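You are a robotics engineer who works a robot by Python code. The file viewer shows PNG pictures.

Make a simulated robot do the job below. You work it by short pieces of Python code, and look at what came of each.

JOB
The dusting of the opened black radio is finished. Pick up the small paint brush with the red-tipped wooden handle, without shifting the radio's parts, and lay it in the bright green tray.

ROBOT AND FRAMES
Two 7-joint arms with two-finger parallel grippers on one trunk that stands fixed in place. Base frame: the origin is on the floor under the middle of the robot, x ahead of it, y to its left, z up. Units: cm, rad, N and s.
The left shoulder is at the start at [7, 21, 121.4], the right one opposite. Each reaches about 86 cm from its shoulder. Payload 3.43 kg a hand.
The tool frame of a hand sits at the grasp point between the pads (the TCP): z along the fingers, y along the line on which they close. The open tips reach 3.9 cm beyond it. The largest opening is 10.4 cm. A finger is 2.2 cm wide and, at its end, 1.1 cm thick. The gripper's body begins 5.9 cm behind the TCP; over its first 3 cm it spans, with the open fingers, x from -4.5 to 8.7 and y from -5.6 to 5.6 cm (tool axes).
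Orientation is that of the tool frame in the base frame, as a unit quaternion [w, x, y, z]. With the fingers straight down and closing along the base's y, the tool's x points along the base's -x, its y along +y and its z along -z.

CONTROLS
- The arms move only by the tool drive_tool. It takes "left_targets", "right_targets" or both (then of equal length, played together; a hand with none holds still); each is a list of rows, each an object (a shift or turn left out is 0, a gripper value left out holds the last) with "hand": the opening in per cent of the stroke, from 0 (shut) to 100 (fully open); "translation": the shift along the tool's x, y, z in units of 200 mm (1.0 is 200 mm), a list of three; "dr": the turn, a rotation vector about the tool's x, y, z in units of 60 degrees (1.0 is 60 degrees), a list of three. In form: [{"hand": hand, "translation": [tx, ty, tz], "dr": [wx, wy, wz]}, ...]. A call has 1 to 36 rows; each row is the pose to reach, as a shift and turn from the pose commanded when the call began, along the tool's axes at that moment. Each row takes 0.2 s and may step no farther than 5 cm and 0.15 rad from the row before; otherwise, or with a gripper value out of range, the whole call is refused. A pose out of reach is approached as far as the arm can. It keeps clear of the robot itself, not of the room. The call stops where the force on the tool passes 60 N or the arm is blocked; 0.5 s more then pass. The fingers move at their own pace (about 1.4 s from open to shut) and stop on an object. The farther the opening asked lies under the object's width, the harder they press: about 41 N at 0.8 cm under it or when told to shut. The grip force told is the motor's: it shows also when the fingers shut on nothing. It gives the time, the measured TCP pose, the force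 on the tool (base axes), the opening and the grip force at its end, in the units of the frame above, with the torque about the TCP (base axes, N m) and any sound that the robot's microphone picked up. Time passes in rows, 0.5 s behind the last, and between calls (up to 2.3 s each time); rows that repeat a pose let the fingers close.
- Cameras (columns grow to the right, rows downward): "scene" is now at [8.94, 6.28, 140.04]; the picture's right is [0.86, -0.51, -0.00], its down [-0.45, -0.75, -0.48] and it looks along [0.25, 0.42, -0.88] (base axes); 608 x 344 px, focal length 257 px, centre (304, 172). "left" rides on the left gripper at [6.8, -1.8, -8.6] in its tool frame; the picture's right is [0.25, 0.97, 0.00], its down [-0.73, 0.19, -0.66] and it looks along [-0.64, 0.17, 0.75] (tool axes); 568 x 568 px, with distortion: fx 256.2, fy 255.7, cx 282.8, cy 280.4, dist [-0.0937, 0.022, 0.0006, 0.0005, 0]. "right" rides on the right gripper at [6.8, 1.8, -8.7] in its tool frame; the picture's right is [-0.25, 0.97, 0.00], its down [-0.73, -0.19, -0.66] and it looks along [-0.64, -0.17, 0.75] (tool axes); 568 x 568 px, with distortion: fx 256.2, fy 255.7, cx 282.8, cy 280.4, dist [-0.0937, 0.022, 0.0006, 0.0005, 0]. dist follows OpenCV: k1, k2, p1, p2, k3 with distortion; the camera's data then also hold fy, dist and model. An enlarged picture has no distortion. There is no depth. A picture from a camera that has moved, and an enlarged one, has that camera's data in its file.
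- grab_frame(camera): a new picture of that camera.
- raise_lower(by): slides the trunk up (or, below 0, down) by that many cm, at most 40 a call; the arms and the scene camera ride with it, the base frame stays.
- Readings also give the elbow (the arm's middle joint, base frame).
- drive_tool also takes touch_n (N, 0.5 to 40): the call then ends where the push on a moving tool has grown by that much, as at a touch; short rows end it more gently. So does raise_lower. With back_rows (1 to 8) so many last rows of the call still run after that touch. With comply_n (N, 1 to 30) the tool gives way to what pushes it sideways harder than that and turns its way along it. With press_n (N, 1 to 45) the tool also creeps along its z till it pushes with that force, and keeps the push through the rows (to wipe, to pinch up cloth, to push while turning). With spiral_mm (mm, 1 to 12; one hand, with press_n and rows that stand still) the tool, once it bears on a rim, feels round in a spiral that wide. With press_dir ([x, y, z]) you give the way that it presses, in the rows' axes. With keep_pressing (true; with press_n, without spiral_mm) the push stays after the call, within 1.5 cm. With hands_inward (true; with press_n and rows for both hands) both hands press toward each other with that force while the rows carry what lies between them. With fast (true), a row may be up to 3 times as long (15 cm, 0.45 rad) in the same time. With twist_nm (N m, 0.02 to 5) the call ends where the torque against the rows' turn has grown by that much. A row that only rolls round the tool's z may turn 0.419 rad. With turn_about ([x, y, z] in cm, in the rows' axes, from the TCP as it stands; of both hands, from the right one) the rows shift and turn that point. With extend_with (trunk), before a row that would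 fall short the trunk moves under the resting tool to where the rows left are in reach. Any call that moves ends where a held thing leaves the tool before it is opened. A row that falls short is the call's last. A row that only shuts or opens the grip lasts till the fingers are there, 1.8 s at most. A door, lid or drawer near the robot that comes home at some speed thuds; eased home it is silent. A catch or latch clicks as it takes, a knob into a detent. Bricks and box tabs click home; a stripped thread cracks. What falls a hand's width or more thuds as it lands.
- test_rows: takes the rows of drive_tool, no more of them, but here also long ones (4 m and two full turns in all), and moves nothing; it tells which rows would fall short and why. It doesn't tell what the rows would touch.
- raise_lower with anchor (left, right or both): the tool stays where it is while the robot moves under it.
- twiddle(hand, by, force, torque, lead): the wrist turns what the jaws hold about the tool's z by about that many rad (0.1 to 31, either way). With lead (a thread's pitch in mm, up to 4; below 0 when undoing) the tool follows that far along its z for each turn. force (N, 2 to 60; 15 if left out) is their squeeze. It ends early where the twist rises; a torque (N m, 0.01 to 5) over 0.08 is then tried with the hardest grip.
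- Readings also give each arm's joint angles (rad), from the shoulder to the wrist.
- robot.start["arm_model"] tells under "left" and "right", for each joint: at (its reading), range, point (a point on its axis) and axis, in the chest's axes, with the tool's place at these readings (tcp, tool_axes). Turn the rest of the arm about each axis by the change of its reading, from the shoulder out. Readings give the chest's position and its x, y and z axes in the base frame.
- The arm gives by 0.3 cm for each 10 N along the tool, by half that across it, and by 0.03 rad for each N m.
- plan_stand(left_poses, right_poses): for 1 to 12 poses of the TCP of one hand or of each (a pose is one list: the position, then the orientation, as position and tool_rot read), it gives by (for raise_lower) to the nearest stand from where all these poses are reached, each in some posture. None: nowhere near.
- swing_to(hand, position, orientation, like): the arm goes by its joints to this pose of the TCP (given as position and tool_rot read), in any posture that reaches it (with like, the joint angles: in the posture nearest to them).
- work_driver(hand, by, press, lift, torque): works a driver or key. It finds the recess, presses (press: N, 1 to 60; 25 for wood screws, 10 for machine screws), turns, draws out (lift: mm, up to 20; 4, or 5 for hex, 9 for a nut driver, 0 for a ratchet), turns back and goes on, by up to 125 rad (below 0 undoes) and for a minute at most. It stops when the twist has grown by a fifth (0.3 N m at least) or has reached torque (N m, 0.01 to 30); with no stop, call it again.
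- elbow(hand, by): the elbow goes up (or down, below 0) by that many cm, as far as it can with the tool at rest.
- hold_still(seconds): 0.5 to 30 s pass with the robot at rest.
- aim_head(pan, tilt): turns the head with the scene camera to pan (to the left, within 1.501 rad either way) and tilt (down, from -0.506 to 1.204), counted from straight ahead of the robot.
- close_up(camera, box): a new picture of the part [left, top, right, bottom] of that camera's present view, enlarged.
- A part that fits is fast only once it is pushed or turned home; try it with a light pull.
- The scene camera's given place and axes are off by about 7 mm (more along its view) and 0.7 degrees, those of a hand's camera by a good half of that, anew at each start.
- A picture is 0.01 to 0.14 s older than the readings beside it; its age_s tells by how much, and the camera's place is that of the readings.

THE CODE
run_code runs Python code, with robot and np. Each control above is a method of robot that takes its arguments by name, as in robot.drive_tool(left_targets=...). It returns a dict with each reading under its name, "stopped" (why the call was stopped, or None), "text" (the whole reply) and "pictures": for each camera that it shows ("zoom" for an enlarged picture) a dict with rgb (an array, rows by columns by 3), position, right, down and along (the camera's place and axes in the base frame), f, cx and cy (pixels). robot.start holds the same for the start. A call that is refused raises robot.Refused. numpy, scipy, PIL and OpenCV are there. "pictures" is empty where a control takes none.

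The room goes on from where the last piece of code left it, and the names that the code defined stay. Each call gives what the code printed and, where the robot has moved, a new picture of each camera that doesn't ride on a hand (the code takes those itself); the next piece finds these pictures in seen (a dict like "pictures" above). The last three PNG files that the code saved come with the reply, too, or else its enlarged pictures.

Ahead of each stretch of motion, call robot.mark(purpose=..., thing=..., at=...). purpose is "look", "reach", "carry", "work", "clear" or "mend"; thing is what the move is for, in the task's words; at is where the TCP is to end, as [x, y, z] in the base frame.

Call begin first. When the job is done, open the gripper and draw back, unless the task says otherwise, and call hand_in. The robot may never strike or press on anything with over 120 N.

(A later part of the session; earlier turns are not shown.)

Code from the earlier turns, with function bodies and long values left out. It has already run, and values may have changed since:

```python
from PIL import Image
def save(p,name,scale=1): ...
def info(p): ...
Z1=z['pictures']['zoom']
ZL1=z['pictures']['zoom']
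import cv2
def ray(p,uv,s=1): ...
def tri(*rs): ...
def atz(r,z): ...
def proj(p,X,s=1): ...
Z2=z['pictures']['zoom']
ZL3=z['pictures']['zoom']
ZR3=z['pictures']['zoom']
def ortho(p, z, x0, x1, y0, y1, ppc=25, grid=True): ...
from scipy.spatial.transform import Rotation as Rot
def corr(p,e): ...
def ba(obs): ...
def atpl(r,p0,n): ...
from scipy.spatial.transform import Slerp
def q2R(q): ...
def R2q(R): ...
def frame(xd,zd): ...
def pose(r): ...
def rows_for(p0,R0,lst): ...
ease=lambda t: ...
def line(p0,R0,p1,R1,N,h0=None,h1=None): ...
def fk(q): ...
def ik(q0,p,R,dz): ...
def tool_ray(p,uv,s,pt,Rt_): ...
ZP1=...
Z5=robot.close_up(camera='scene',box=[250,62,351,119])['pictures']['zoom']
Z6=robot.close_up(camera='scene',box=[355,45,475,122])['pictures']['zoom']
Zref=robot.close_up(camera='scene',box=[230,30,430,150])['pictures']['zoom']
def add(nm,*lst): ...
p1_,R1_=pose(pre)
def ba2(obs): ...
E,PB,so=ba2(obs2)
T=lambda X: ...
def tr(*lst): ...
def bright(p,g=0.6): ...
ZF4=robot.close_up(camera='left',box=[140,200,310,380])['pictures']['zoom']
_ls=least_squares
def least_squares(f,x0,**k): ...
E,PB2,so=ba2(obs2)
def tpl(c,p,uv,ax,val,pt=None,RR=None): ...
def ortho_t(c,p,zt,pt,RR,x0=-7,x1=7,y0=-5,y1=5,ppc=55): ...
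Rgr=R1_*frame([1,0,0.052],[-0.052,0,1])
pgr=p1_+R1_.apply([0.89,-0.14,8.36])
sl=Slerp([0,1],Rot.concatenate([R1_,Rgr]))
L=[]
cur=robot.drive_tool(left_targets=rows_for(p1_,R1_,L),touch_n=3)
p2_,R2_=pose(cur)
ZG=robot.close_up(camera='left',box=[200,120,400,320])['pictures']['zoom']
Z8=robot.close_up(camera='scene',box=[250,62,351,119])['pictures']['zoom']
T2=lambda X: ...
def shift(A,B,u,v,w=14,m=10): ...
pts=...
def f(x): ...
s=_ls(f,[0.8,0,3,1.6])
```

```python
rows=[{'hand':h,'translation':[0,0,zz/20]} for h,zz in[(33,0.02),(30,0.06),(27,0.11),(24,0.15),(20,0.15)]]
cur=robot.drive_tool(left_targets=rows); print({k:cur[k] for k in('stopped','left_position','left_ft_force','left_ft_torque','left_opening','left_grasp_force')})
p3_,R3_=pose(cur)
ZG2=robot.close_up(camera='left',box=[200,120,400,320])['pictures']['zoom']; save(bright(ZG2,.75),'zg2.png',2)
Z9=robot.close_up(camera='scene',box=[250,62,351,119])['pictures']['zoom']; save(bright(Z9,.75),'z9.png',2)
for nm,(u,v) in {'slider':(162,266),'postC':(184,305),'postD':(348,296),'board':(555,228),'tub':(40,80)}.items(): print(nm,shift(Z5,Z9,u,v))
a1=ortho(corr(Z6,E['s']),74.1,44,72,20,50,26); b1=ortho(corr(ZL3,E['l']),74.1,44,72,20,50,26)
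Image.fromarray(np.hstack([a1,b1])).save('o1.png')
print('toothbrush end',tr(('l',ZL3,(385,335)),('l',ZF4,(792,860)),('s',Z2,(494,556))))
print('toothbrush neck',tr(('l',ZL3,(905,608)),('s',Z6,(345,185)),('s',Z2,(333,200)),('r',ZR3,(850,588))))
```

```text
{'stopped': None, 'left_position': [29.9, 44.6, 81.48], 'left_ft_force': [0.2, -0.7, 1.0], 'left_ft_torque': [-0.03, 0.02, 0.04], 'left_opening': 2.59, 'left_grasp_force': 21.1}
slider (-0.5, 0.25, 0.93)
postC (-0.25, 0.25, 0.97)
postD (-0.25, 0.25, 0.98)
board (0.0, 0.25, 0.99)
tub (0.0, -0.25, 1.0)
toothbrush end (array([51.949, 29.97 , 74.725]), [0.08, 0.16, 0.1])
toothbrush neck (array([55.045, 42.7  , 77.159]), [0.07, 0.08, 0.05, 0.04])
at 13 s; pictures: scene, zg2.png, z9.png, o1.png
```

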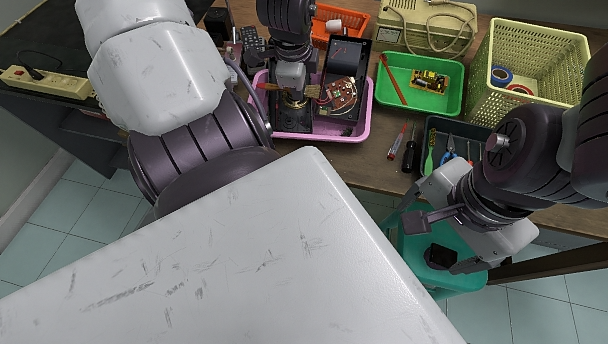

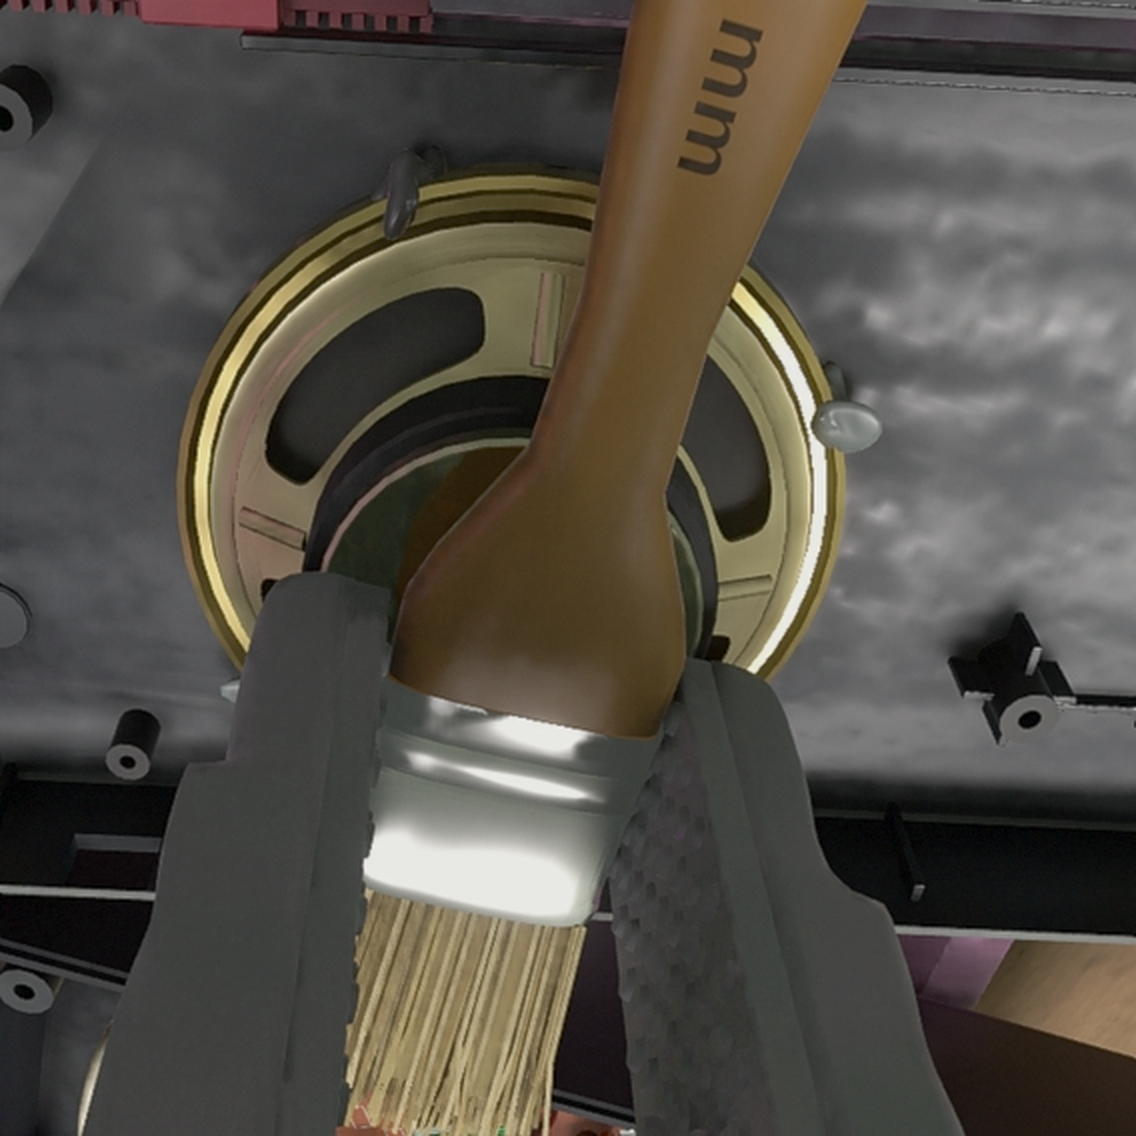

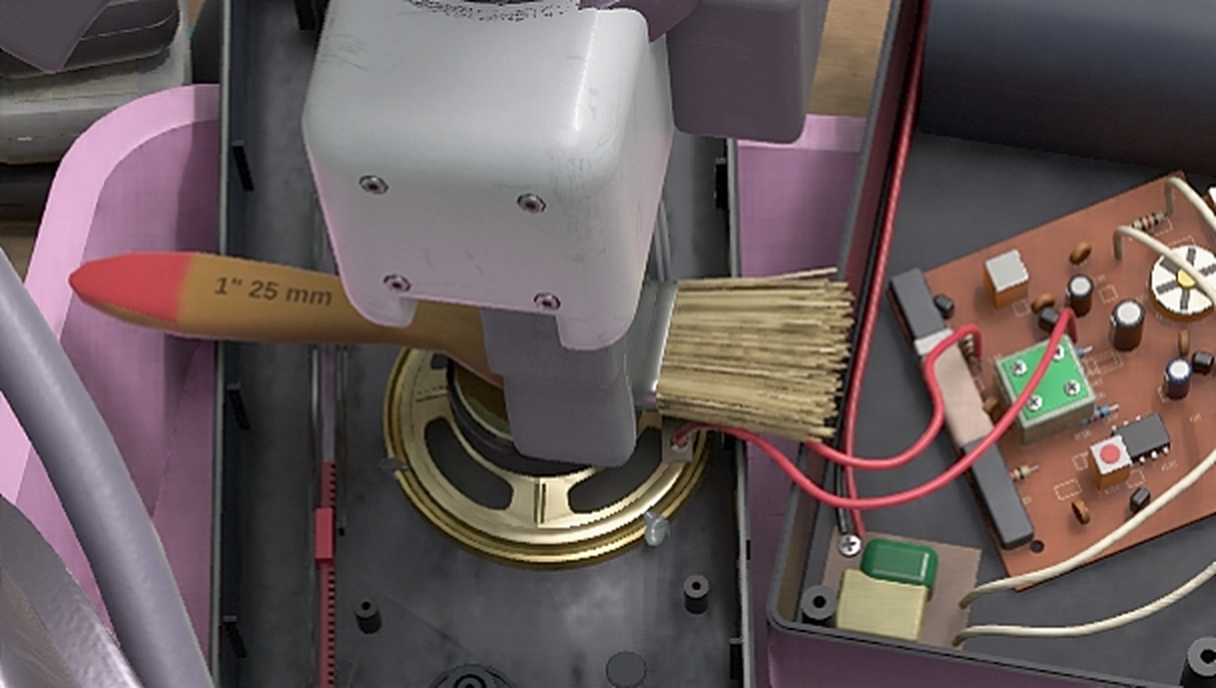

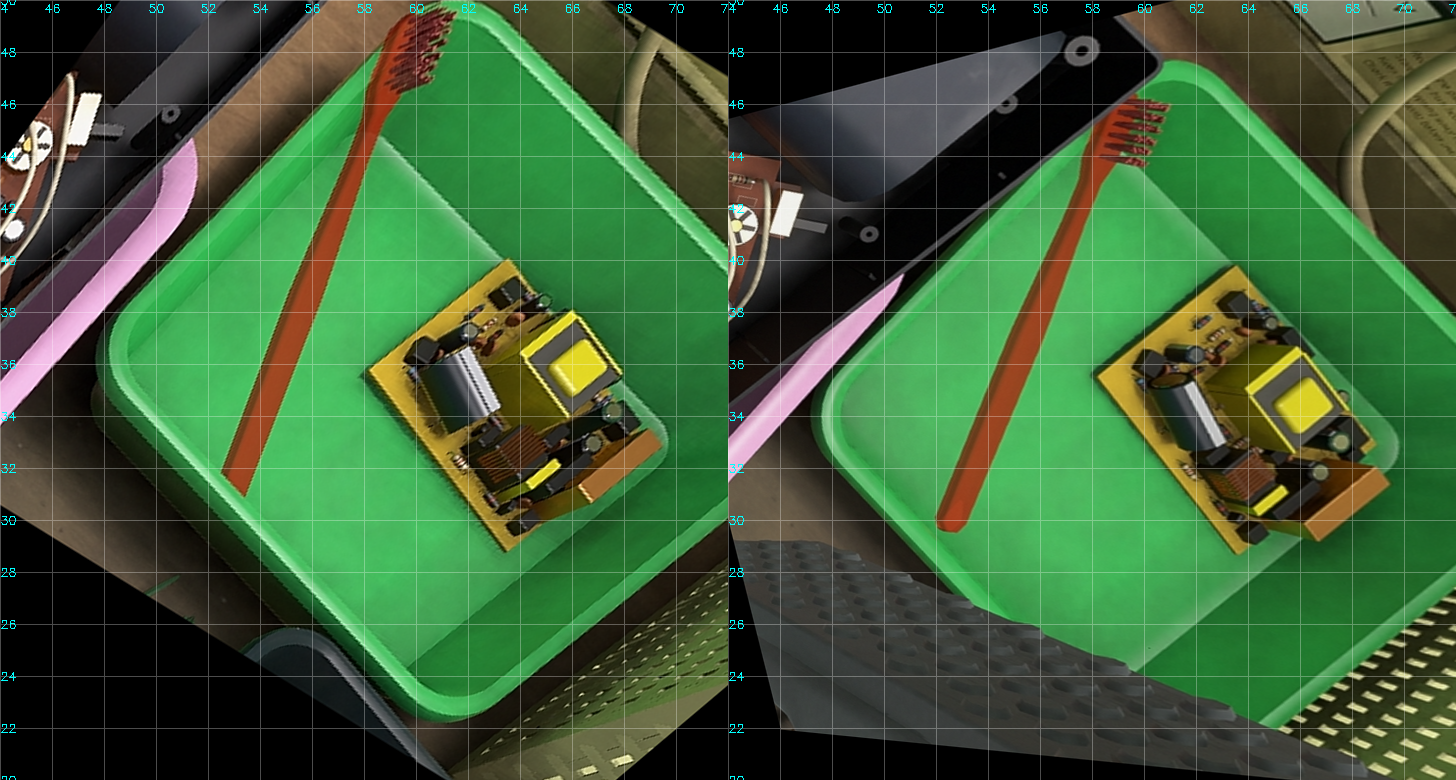

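```python
tl=np.tan(np.radians(3)); Rt=frame([-0.06,1,0.01],[tl,0.06*tl+0.01,-1]); pplace=np.array([56.7,31.2,76.7]); phov=np.array([56.6,31.2,83.5])
robot.mark(purpose='carry',thing='small paint brush',at=pplace.tolist())
plift=p3_+R3_.apply([0,0,-3])+[0.3,-0.5,4]
L=[]
for s in [0.04,0.13,0.3,0.55,0.8,0.95,1]:
    c=p3_+R3_.apply([0,0,-3.5]); L.append(((1-s)**2*p3_+2*s*(1-s)*c+s*s*plift,R3_,None))
rows=rows_for(p3_,R3_,L)
t=robot.test_rows(left_targets=rows+rows_for(p3_,R3_,[([55,31.5,88.5],Rt,None),(phov,Rt,None),(pplace-[0,0,0.4],Rt,None)])); print(t['text'])
cur=robot.drive_tool(left_targets=rows); print({k:cur[k] for k in('stopped','left_position','left_ft_force','left_ft_torque','left_opening','left_grasp_force','left_joint angles')})
p4_,R4_=pose(cur)
ZG3=robot.close_up(camera='left',box=[200,120,400,320])['pictures']['zoom']; save(bright(ZG3,.75),'zg3.png',2)
Z10=robot.close_up(camera='scene',box=[230,30,430,150])['pictures']['zoom']; save(bright(Z10,.75),'z10.png',2)
```

```text
every row is in reach
{'stopped': None, 'left_position': [29.74, 43.53, 88.58], 'left_ft_force': [-0.5, 0.2, 0.0], 'left_ft_torque': [0.0, -0.01, 0.02], 'left_opening': 2.59, 'left_grasp_force': 21.4, 'left_joint angles': [0.166, 2.206, -0.136, 2.494, -1.108, 0.18, 1.756]}
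at 15 s; pictures: scene, zg3.png, z10.png
```

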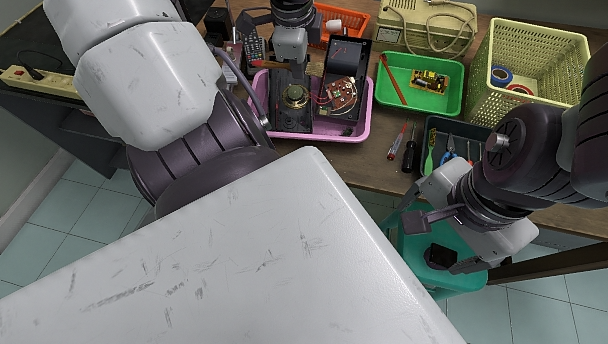

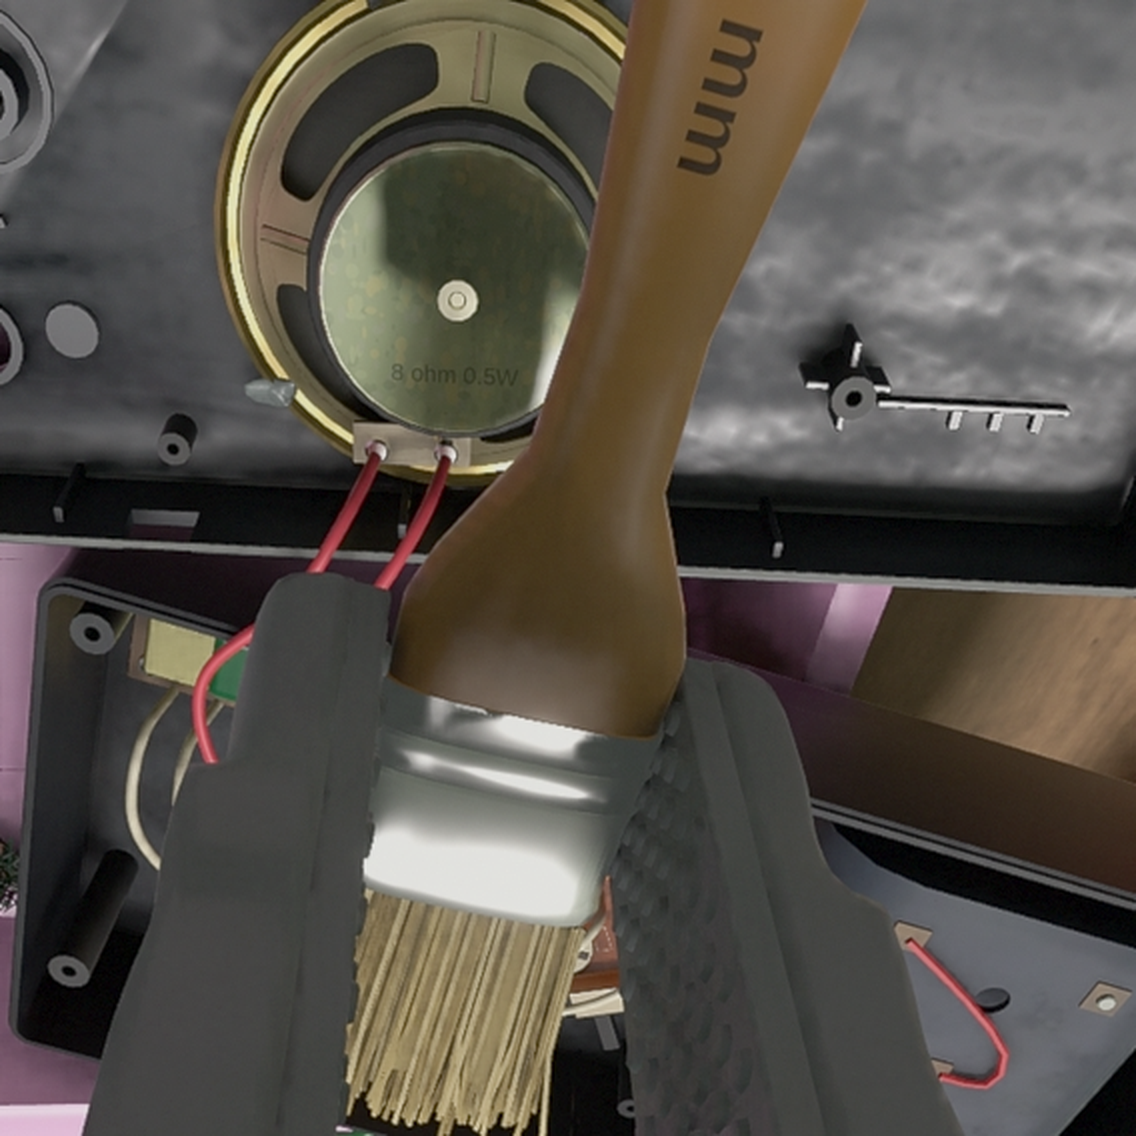

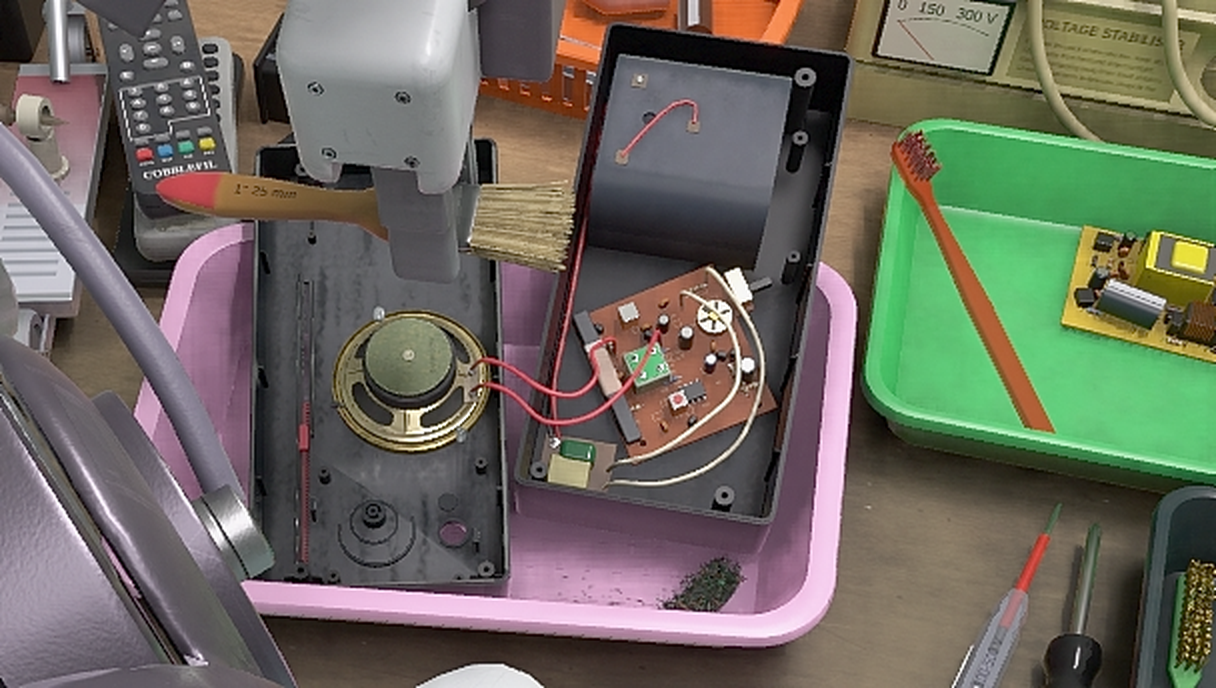

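```python
def bez(Ps,s):
    Ps=[np.array(p,float) for p in Ps]
    while len(Ps)>1: Ps=[(1-s)*a_+s*b_ for a_,b_ in zip(Ps[:-1],Ps[1:])]
    return Ps[0]
sl=Slerp([0,1],Rot.concatenate([R4_,Rt])); N=16; L=[]
for i in range(1,N+1):
    s=ease(i/N); p=bez([p4_,[40,37,92.5],[56.3,31.2,92],phov],s); R=sl(min(1,s/0.85)); L.append((p,R,None))
    print(p.round(1),'tip',(p+R.apply([10.2,0,2.5])).round(1))
rows=rows_for(p4_,R4_,L)
t=robot.test_rows(left_targets=rows+rows_for(p4_,R4_,[(pplace-[0,0,0.4],Rt,None)])); print(t['text'])
if 'every row' in t['text']:
    cur=robot.drive_tool(left_targets=rows); print({k:cur[k] for k in('stopped','left_position','left_tool_rot','left_ft_force','left_opening','left_grasp_force','left_joint angles')})
    p5_,R5_=pose(cur)
    L5=robot.grab_frame(camera='left')['pictures']['left']; save(L5,'l5.png',2)
    ZH=robot.close_up(camera='left',box=[140,0,460,360])['pictures']['zoom']; save(bright(ZH,.85),'zh.png',2)
    Z11=robot.close_up(camera='scene',box=[355,45,475,122])['pictures']['zoom']; save(Z11,'z11.png',2)
```

```text
[30.1 43.3 88.7] tip [23.  50.6 86.1]
[31.1 42.7 89.1] tip [24.2 50.2 86.5]
[32.7 41.7 89.5] tip [26.2 49.6 87. ]
[34.9 40.5 90.1] tip [28.8 48.7 87.6]
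[37.6 39.2 90.5] tip [32.  47.7 88.1]
[40.6 37.7 90.9] tip [35.6 46.7 88.5]
[43.8 36.3 90.9] tip [39.5 45.6 88.6]
[46.9 34.9 90.7] tip [43.4 44.5 88.4]
[49.8 33.7 90.1] tip [47.1 43.6 87.8]
[52.2 32.8 89.3] tip [50.3 42.8 87. ]
[54.1 32.1 88.2] tip [52.9 42.2 85.8]
[55.4 31.6 86.9] tip [54.8 41.8 84.5]
[56.1 31.3 85.7] tip [55.6 41.6 83.3]
[56.5 31.2 84.6] tip [56.  41.4 82.2]
[56.6 31.2 83.8] tip [56.1 41.4 81.4]
[56.6 31.2 83.5] tip [56.1 41.4 81.1]
every row is in reach
{'stopped': None, 'left_position': [56.62, 31.15, 83.2], 'left_tool_rot': [0.016, 0.683, 0.73, 0.02], 'left_ft_force': [-0.1, 0.2, 0.1], 'left_opening': 2.59, 'left_grasp_force': 21.2, 'left_joint angles': [-0.981, 2.553, 0.73, 1.546, -1.065, 0.442, 0.949]}
at 19 s; pictures: scene, l5.png, zh.png, z11.png
```

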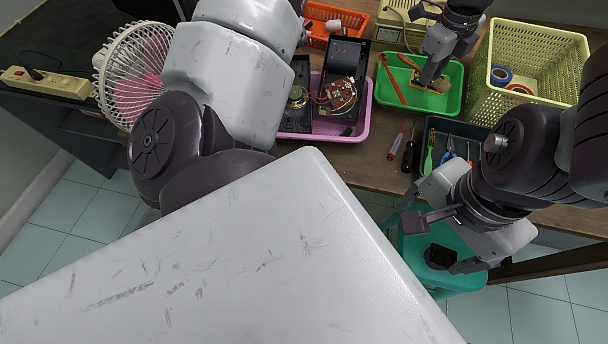

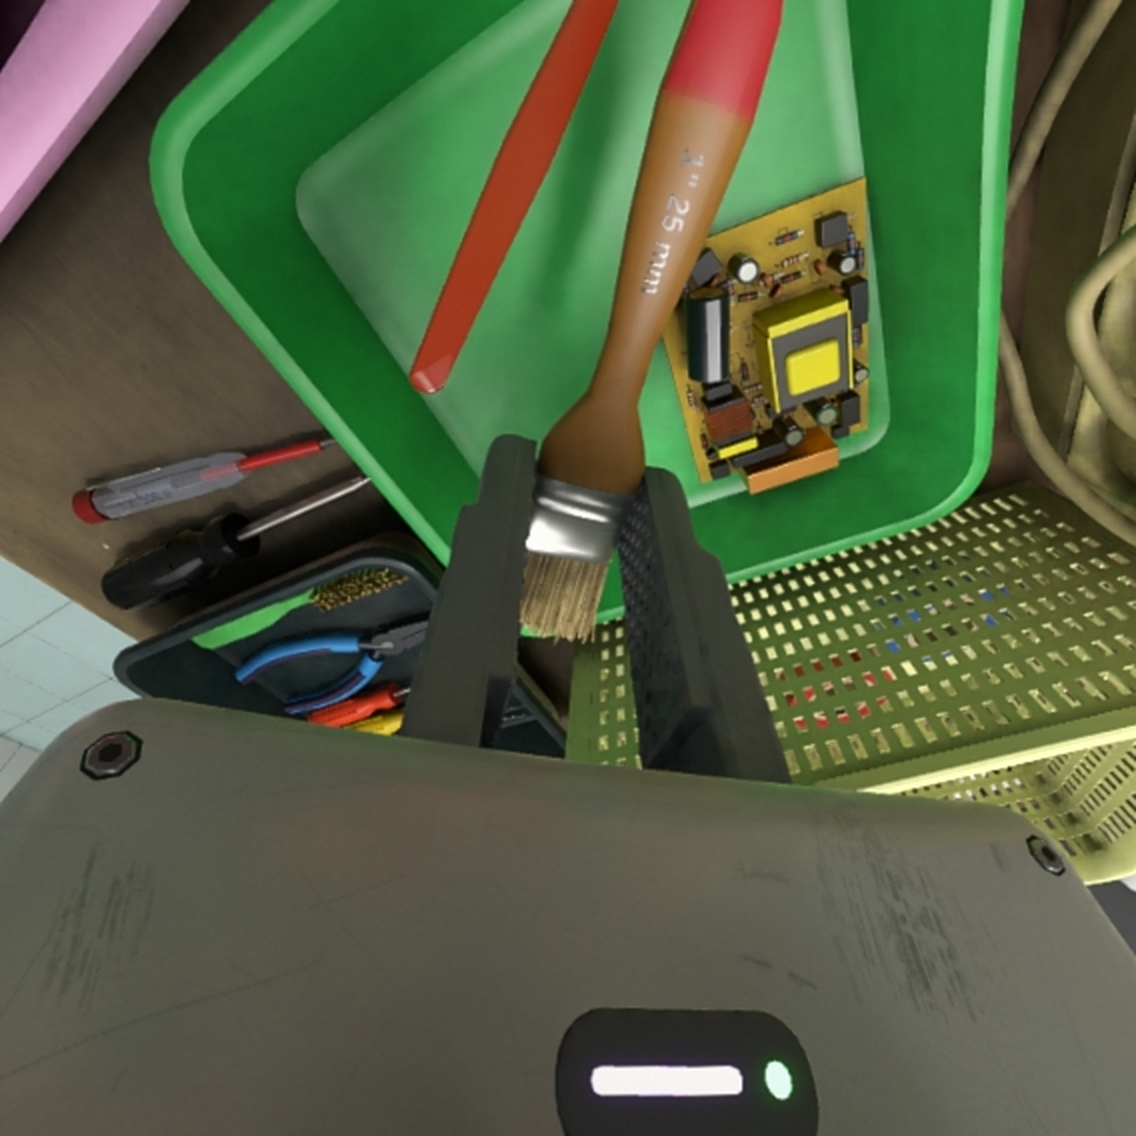

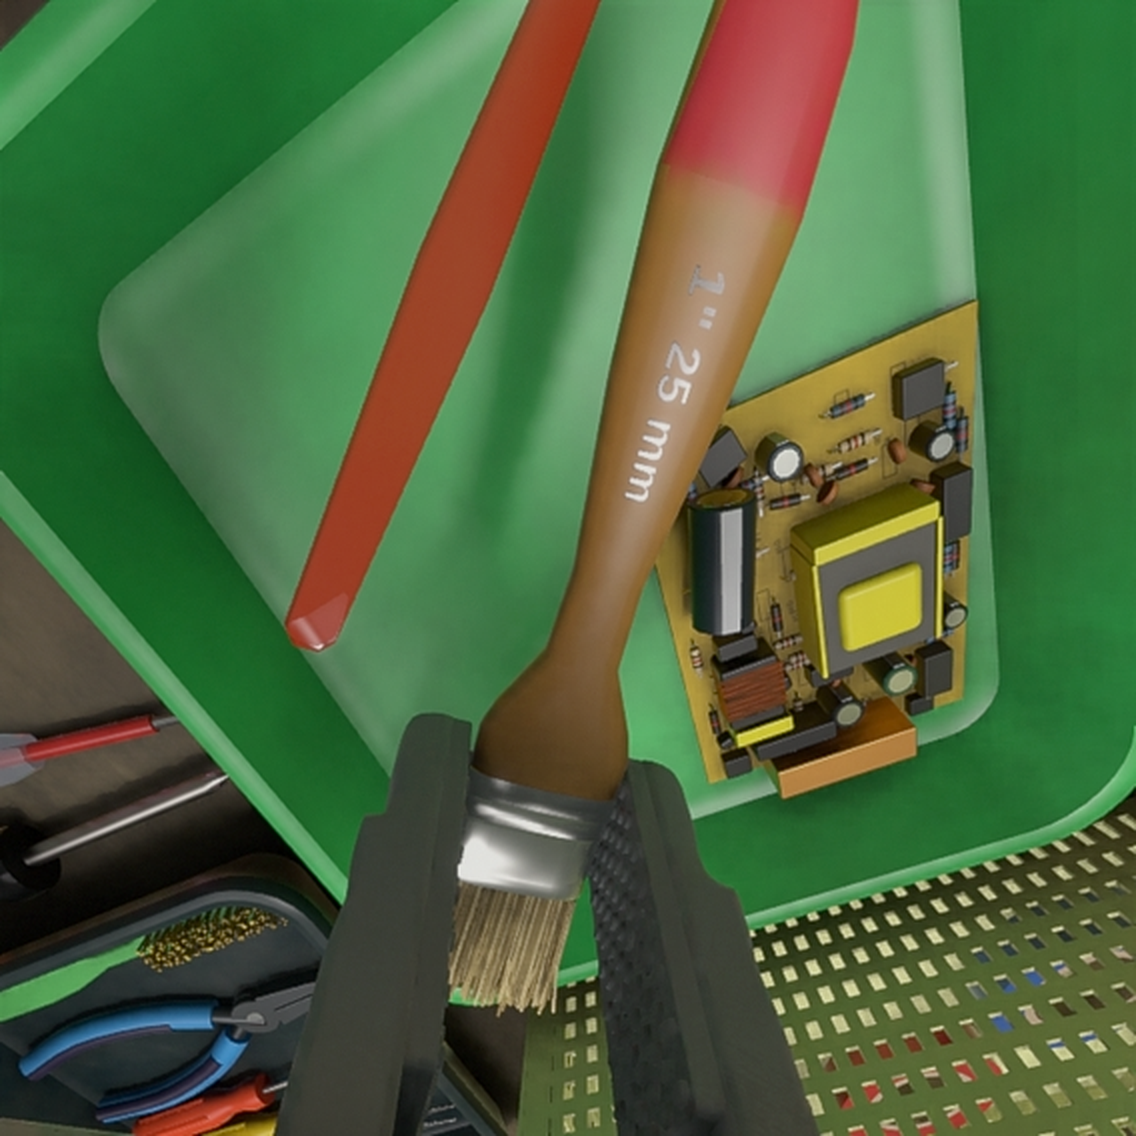

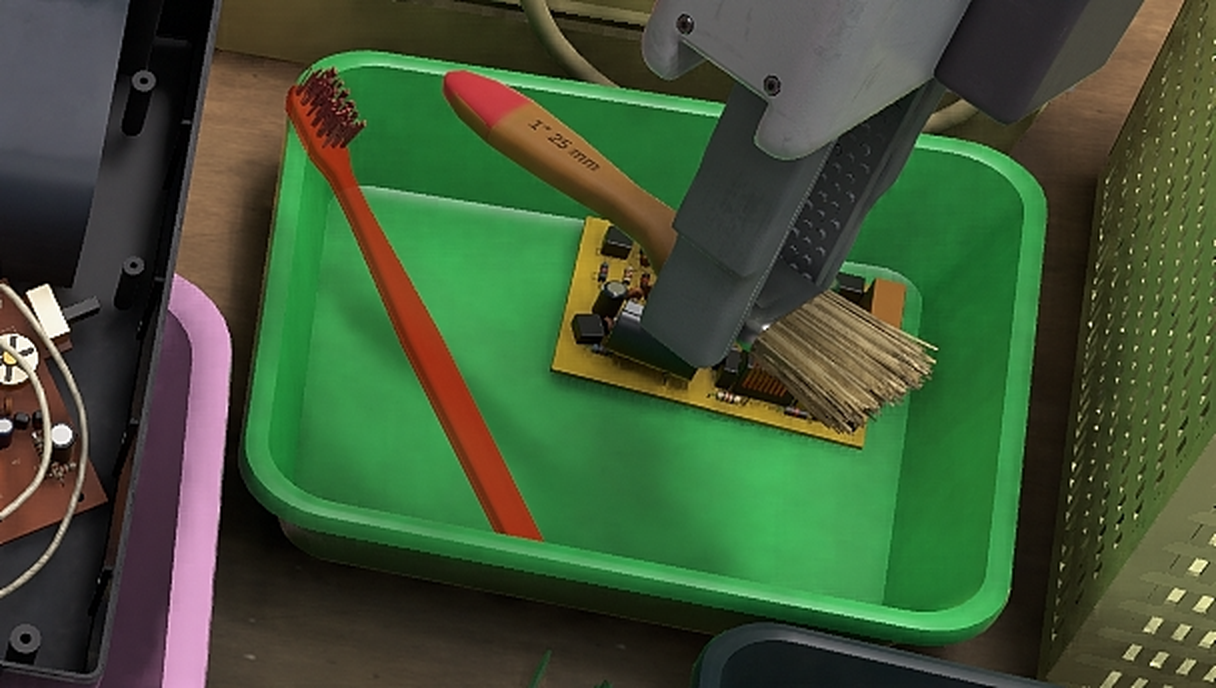

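```python
for nm,lst in {'pcb2':[('l',ZH,(976,301)),('l',ZL3,(752,737)),('s',Z11,(586,217))],'pcb3':[('l',ZH,(708,783)),('l',ZL3,(336,662)),('s',Z11,(862,446))],
 'yel':[('l',ZH,(881,607)),('l',ZL3,(548,765)),('s',Z6,(756,262))],'tb_end':[('l',ZH,(313,640)),('l',ZL3,(385,335))],
 'mm':[('l',ZH,(637,498)),('s',Z11,(596,167))],'quote':[('l',ZH,(706,318)),('s',Z11,(546,130))]}.items():
    X,e=tr(*lst); print(nm,X,R5_.inv().apply(X-p5_),e)
print('tip',tpl('s',Z11,(447,80),2,2.2,p5_,R5_),'bristles',tpl('l',ZH,(450,995),2,2.2,p5_,R5_),tpl('l',ZH,(556,1010),2,2.2,p5_,R5_))
def foot(pp,RR,zf=74.0,op=3.3):
    x0,x1,y0,y1,ppc=46,68,21,46,40
    ims=[]
    for pic,c in((ZH,'l'),(Z11,'s')):
        im=ortho(corr(pic,E[c]),zf,x0,x1,y0,y1,ppc)
        def poly(pts,col):
            W=[pp+RR.apply(q) for q in pts]; cv2.polylines(im,[np.array([[(w[0]-x0)*ppc,(y1-w[1])*ppc] for w in W],np.int32)],True,col,2)
        h=[(-5.2,1.65),(-1.7,1.25),(1.3,1.25),(2.7,.55),(4,.55),(7.3,.85),(9,.65),(10.3,.2)]
        poly([(x,y+.1,2.3) for x,y in h]+[(x,-y+.1,2.3) for x,y in h[::-1]],(255,255,0))
        for sg in(1,-1): poly([(-1.1,sg*op/2,2.5),(1.1,sg*op/2,2.5),(1.1,sg*(op/2+1.1),2.5),(-1.1,sg*(op/2+1.1),2.5)],(0,0,255))
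        ims.append(im)
    Image.fromarray(np.hstack(ims)).save('foot.png')
foot(pplace,R5_)
```

```text
pcb2 [62.923 39.718 74.628] [8.095 6.411 8.943] [0.08, 0.12, 0.04]
pcb3 [63.173 28.746 74.364] [-2.87   5.919  9.139] [0.08, 0.08, 0.06]
yel [63.71  34.674 76.224] [3.017 6.943 7.352] [0.09, 0.07, 0.09]
tb_end [52.144 29.901 74.608] [-0.983 -4.982  8.345] [0.01, 0.01]
mm [56.4   35.945 81.602] [4.793 0.017 1.62 ] [0.01, 0.01]
quote [56.419 37.787 81.508] [6.629 0.153 1.728] [0.01, 0.01]
tip [9.97  0.021 2.2  ] bristles [-5.438 -0.498  2.2  ] [-5.363  1.866  2.2  ]
at 19 s; pictures: foot.png
```

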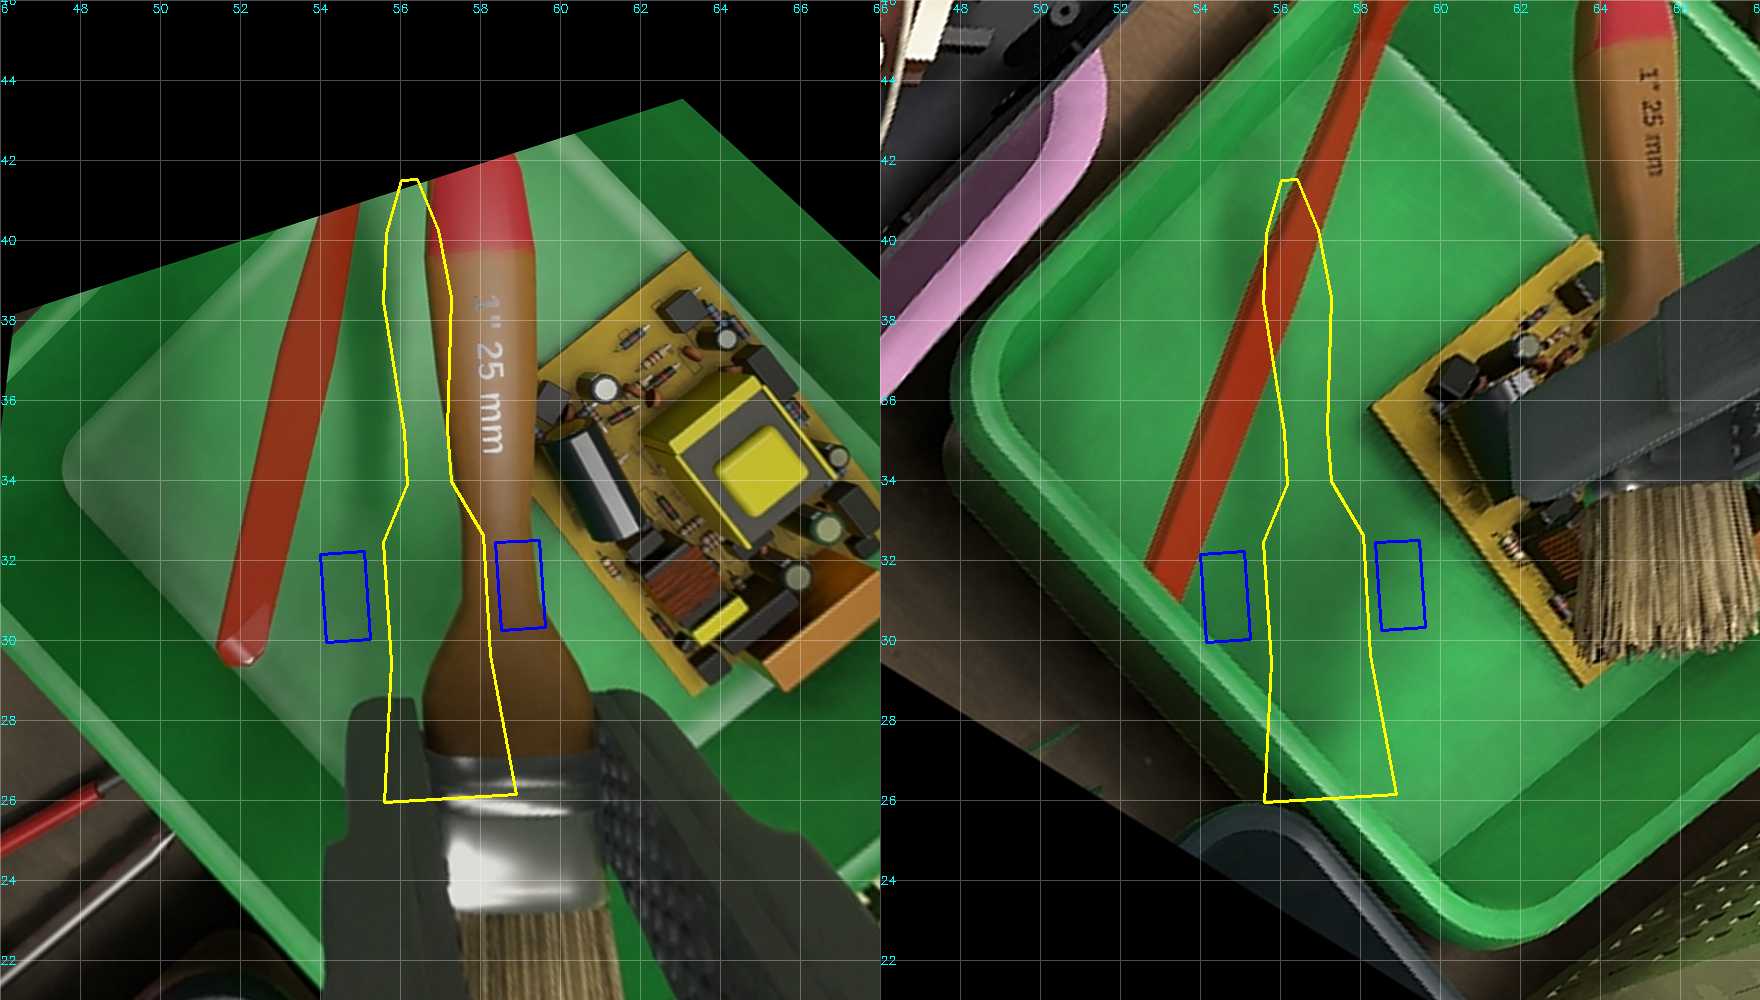

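```python
pplace=np.array([56.7,31.45,76.6])
robot.mark(purpose='carry',thing='small paint brush',at=pplace.tolist())
L=[]
for zz in [82.7,81.7,80.7,79.7,78.7,78.0,77.55,77.25,77.05,76.9,76.78,76.66,76.54,76.42,76.3]:
    s=min(1,(p5_[2]-zz)/3.5); p=p5_+(pplace-p5_)*s; p[2]=zz; L.append((p,R5_,None))
rows=rows_for(p5_,R5_,L); t=robot.test_rows(left_targets=rows); print(t['text'])
if 'every row' in t['text']:
    cur=robot.drive_tool(left_targets=rows,touch_n=2.5); print({k:cur[k] for k in('stopped','left_position','left_tool_rot','left_ft_force','left_ft_torque','left_opening','left_grasp_force','left_joint angles')})
    p6_,R6_=pose(cur)
    ZH2=robot.close_up(camera='left',box=[140,0,460,360])['pictures']['zoom']; save(bright(ZH2,.85),'zh2.png',2)
    Z12=robot.close_up(camera='scene',box=[355,45,475,122])['pictures']['zoom']; save(Z12,'z12.png',2)
```

```text
every row is in reach
{'stopped': "stopped in row 14 (left hand): the force on the tool changed by as much as was asked; the commanded pose now lies on the row's line, as far along as the tool got", 'left_position': [56.61, 31.52, 76.8], 'left_tool_rot': [0.016, 0.683, 0.73, 0.02], 'left_ft_force': [0.1, 0.2, 2.0], 'left_ft_torque': [0.0, 0.01, 0.04], 'left_opening': 2.59, 'left_grasp_force': 20.6, 'left_joint angles': [-1.107, 2.545, 0.709, 1.536, -0.967, 0.349, 0.963]}
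at 23 s; pictures: scene, zh2.png, z12.png
```

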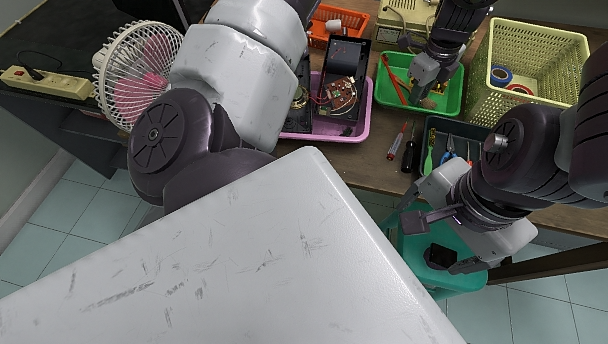

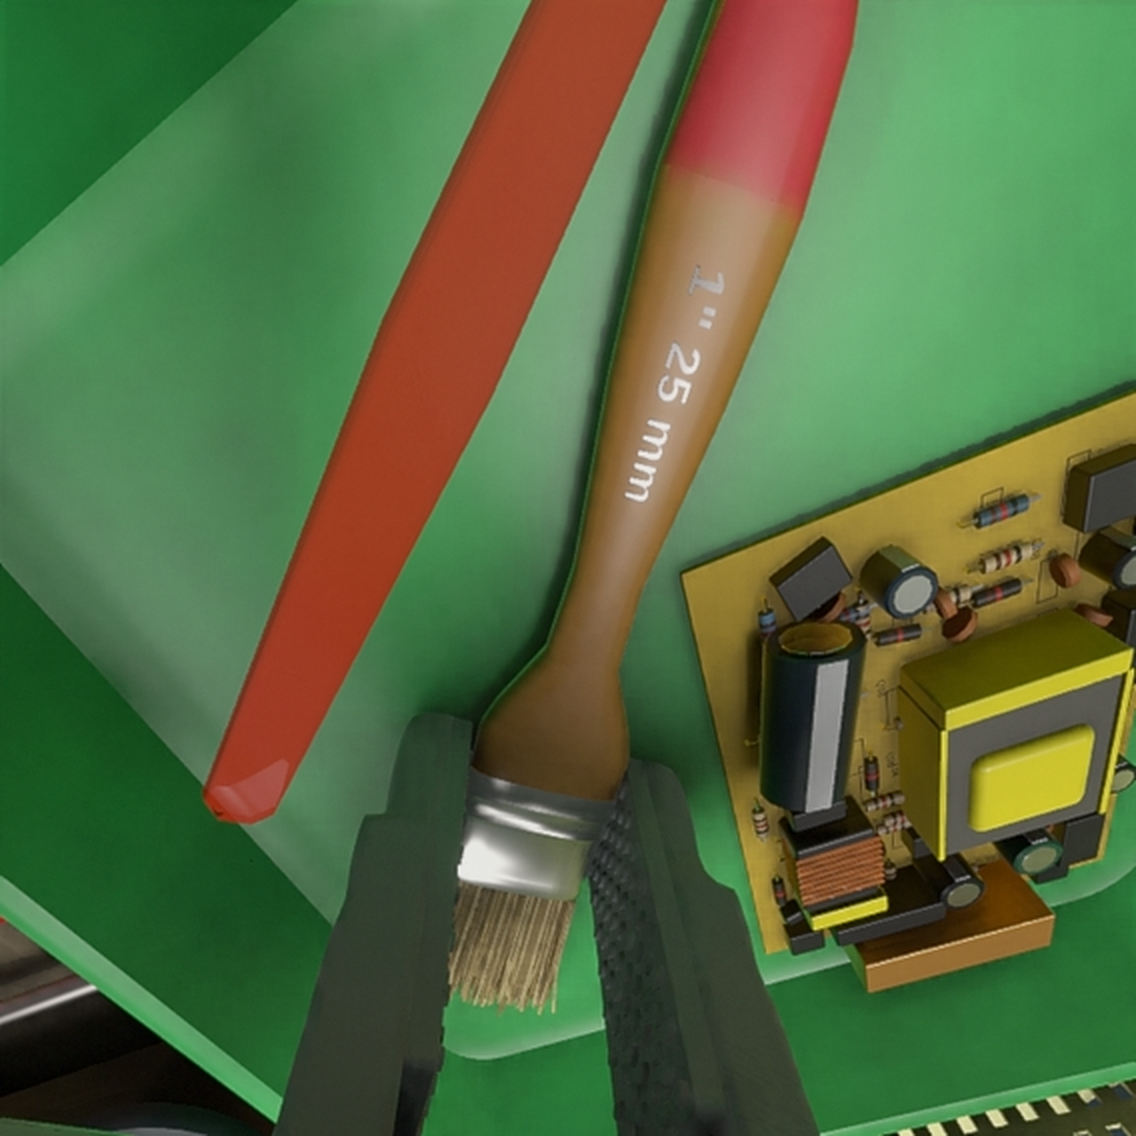

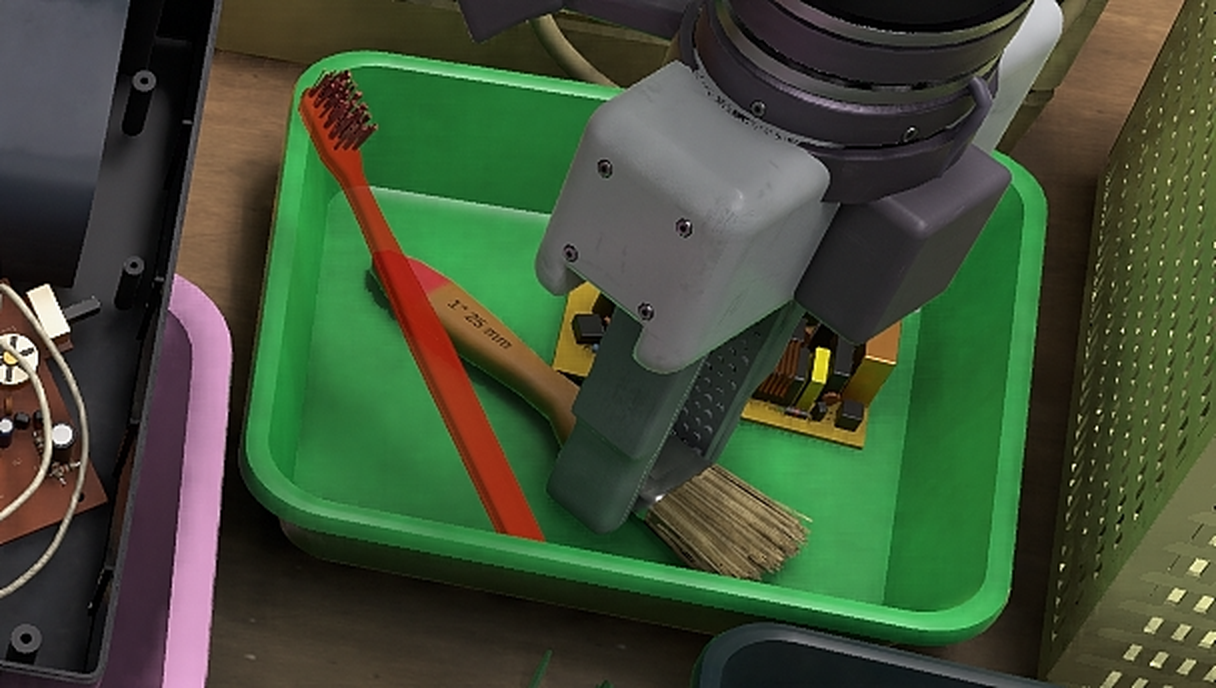

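```python
pend=np.array([52.5,32.5,94.0])
robot.mark(purpose='clear',thing='small paint brush',at=pend.tolist())
up=lambda d:p6_+[0,0,d]
L=[(up(0.03),R6_,25),(up(0.12),R6_,29),(up(0.25),R6_,33),(up(0.6),R6_,33),(up(1.5),R6_,33),(up(3.2),R6_,33),(up(5.5),R6_,33)]
for s,h in[(0.27,42),(0.52,56),(0.73,70),(0.88,84),(0.96,96),(1,100)]:
    L.append((bez([up(5.5),up(11),pend],s),R6_,h))
rows=rows_for(p6_,R6_,L); t=robot.test_rows(left_targets=rows); print(t['text'])
if 'every row' in t['text']:
    cur=robot.drive_tool(left_targets=rows); print(cur['text'])
    ZE=robot.close_up(camera='left',box=[140,60,460,380])['pictures']['zoom']; save(ZE,'ze.png',2)
    Z13=robot.close_up(camera='scene',box=[355,45,475,122])['pictures']['zoom']; save(Z13,'z13.png',2)
    Z14=robot.close_up(camera='scene',box=[230,30,430,150])['pictures']['zoom']
    Image.fromarray(np.vstack([Zref['rgb'],Z14['rgb']]).astype(np.uint8)).resize((1216,1376),Image.LANCZOS).save('cmp.png')
    for nm,(u,v) in {'shell post':(240,233),'shell hole':(227,267),'board':(357,160),'case post':(402,40),'case post2':(362,248),'tub':(405,305),'tester':(520,275),'meter':(470,26)}.items(): print(nm,shift(Zref,Z14,u,v))
```

```text
every row is in reach
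clock: 25.7
left_position: [52.49, 32.32, 94.17]
left_tool_rot: [0.014, 0.686, 0.727, 0.022]
left_ft_force: [0.0, -0.2, -0.3]
left_ft_torque: [0.0, 0.0, -0.02]
left_opening: 10.39
left_grasp_force: 0.1
left_joint angles: [-0.707, 2.52, 0.712, 1.634, -1.23, 0.6, 0.888]
left_elbow: [27.97, 40.02, 124.05]
right_position: [30.51, 4.98, 85.27]
right_tool_rot: [0.0, 0.0, 1.0, -0.001]
right_ft_force: [0.4, 0.1, -0.5]
right_ft_torque: [0.0, 0.0, 0.02]
right_opening: 10.38
right_grasp_force: 0.1
right_joint angles: [2.082, -0.054, -1.649, 2.208, -1.171, 0.34, -2.402]
right_elbow: [38.08, -16.17, 119.62]
left joints allow a turn about the tool's z of: [3.84, -2.094]
trunk travel left (down, up): [-52.0, 42.0]
chest position: [0.41, 0.15, 102.49]
chest axes: [[1.0, 0.0, -0.0034], [0.0, 1.0, -0.0016], [0.0034, 0.0016, 1.0]]
head pan, tilt: [1.033, 1.063]
shell post (-1.25, 1.25, 0.92)
shell hole (-1.25, 1.0, 0.88)
board (-1.25, 1.0, 0.96)
case post (-1.25, 1.0, 0.99)
case post2 (-1.25, 0.75, 0.93)
tub (-1.25, 0.75, 0.99)
tester (-1.25, 0.5, 0.84)
meter (-1.0, 0.75, 0.97)
at 26 s; pictures: scene, ze.png, z13.png, cmp.png
```

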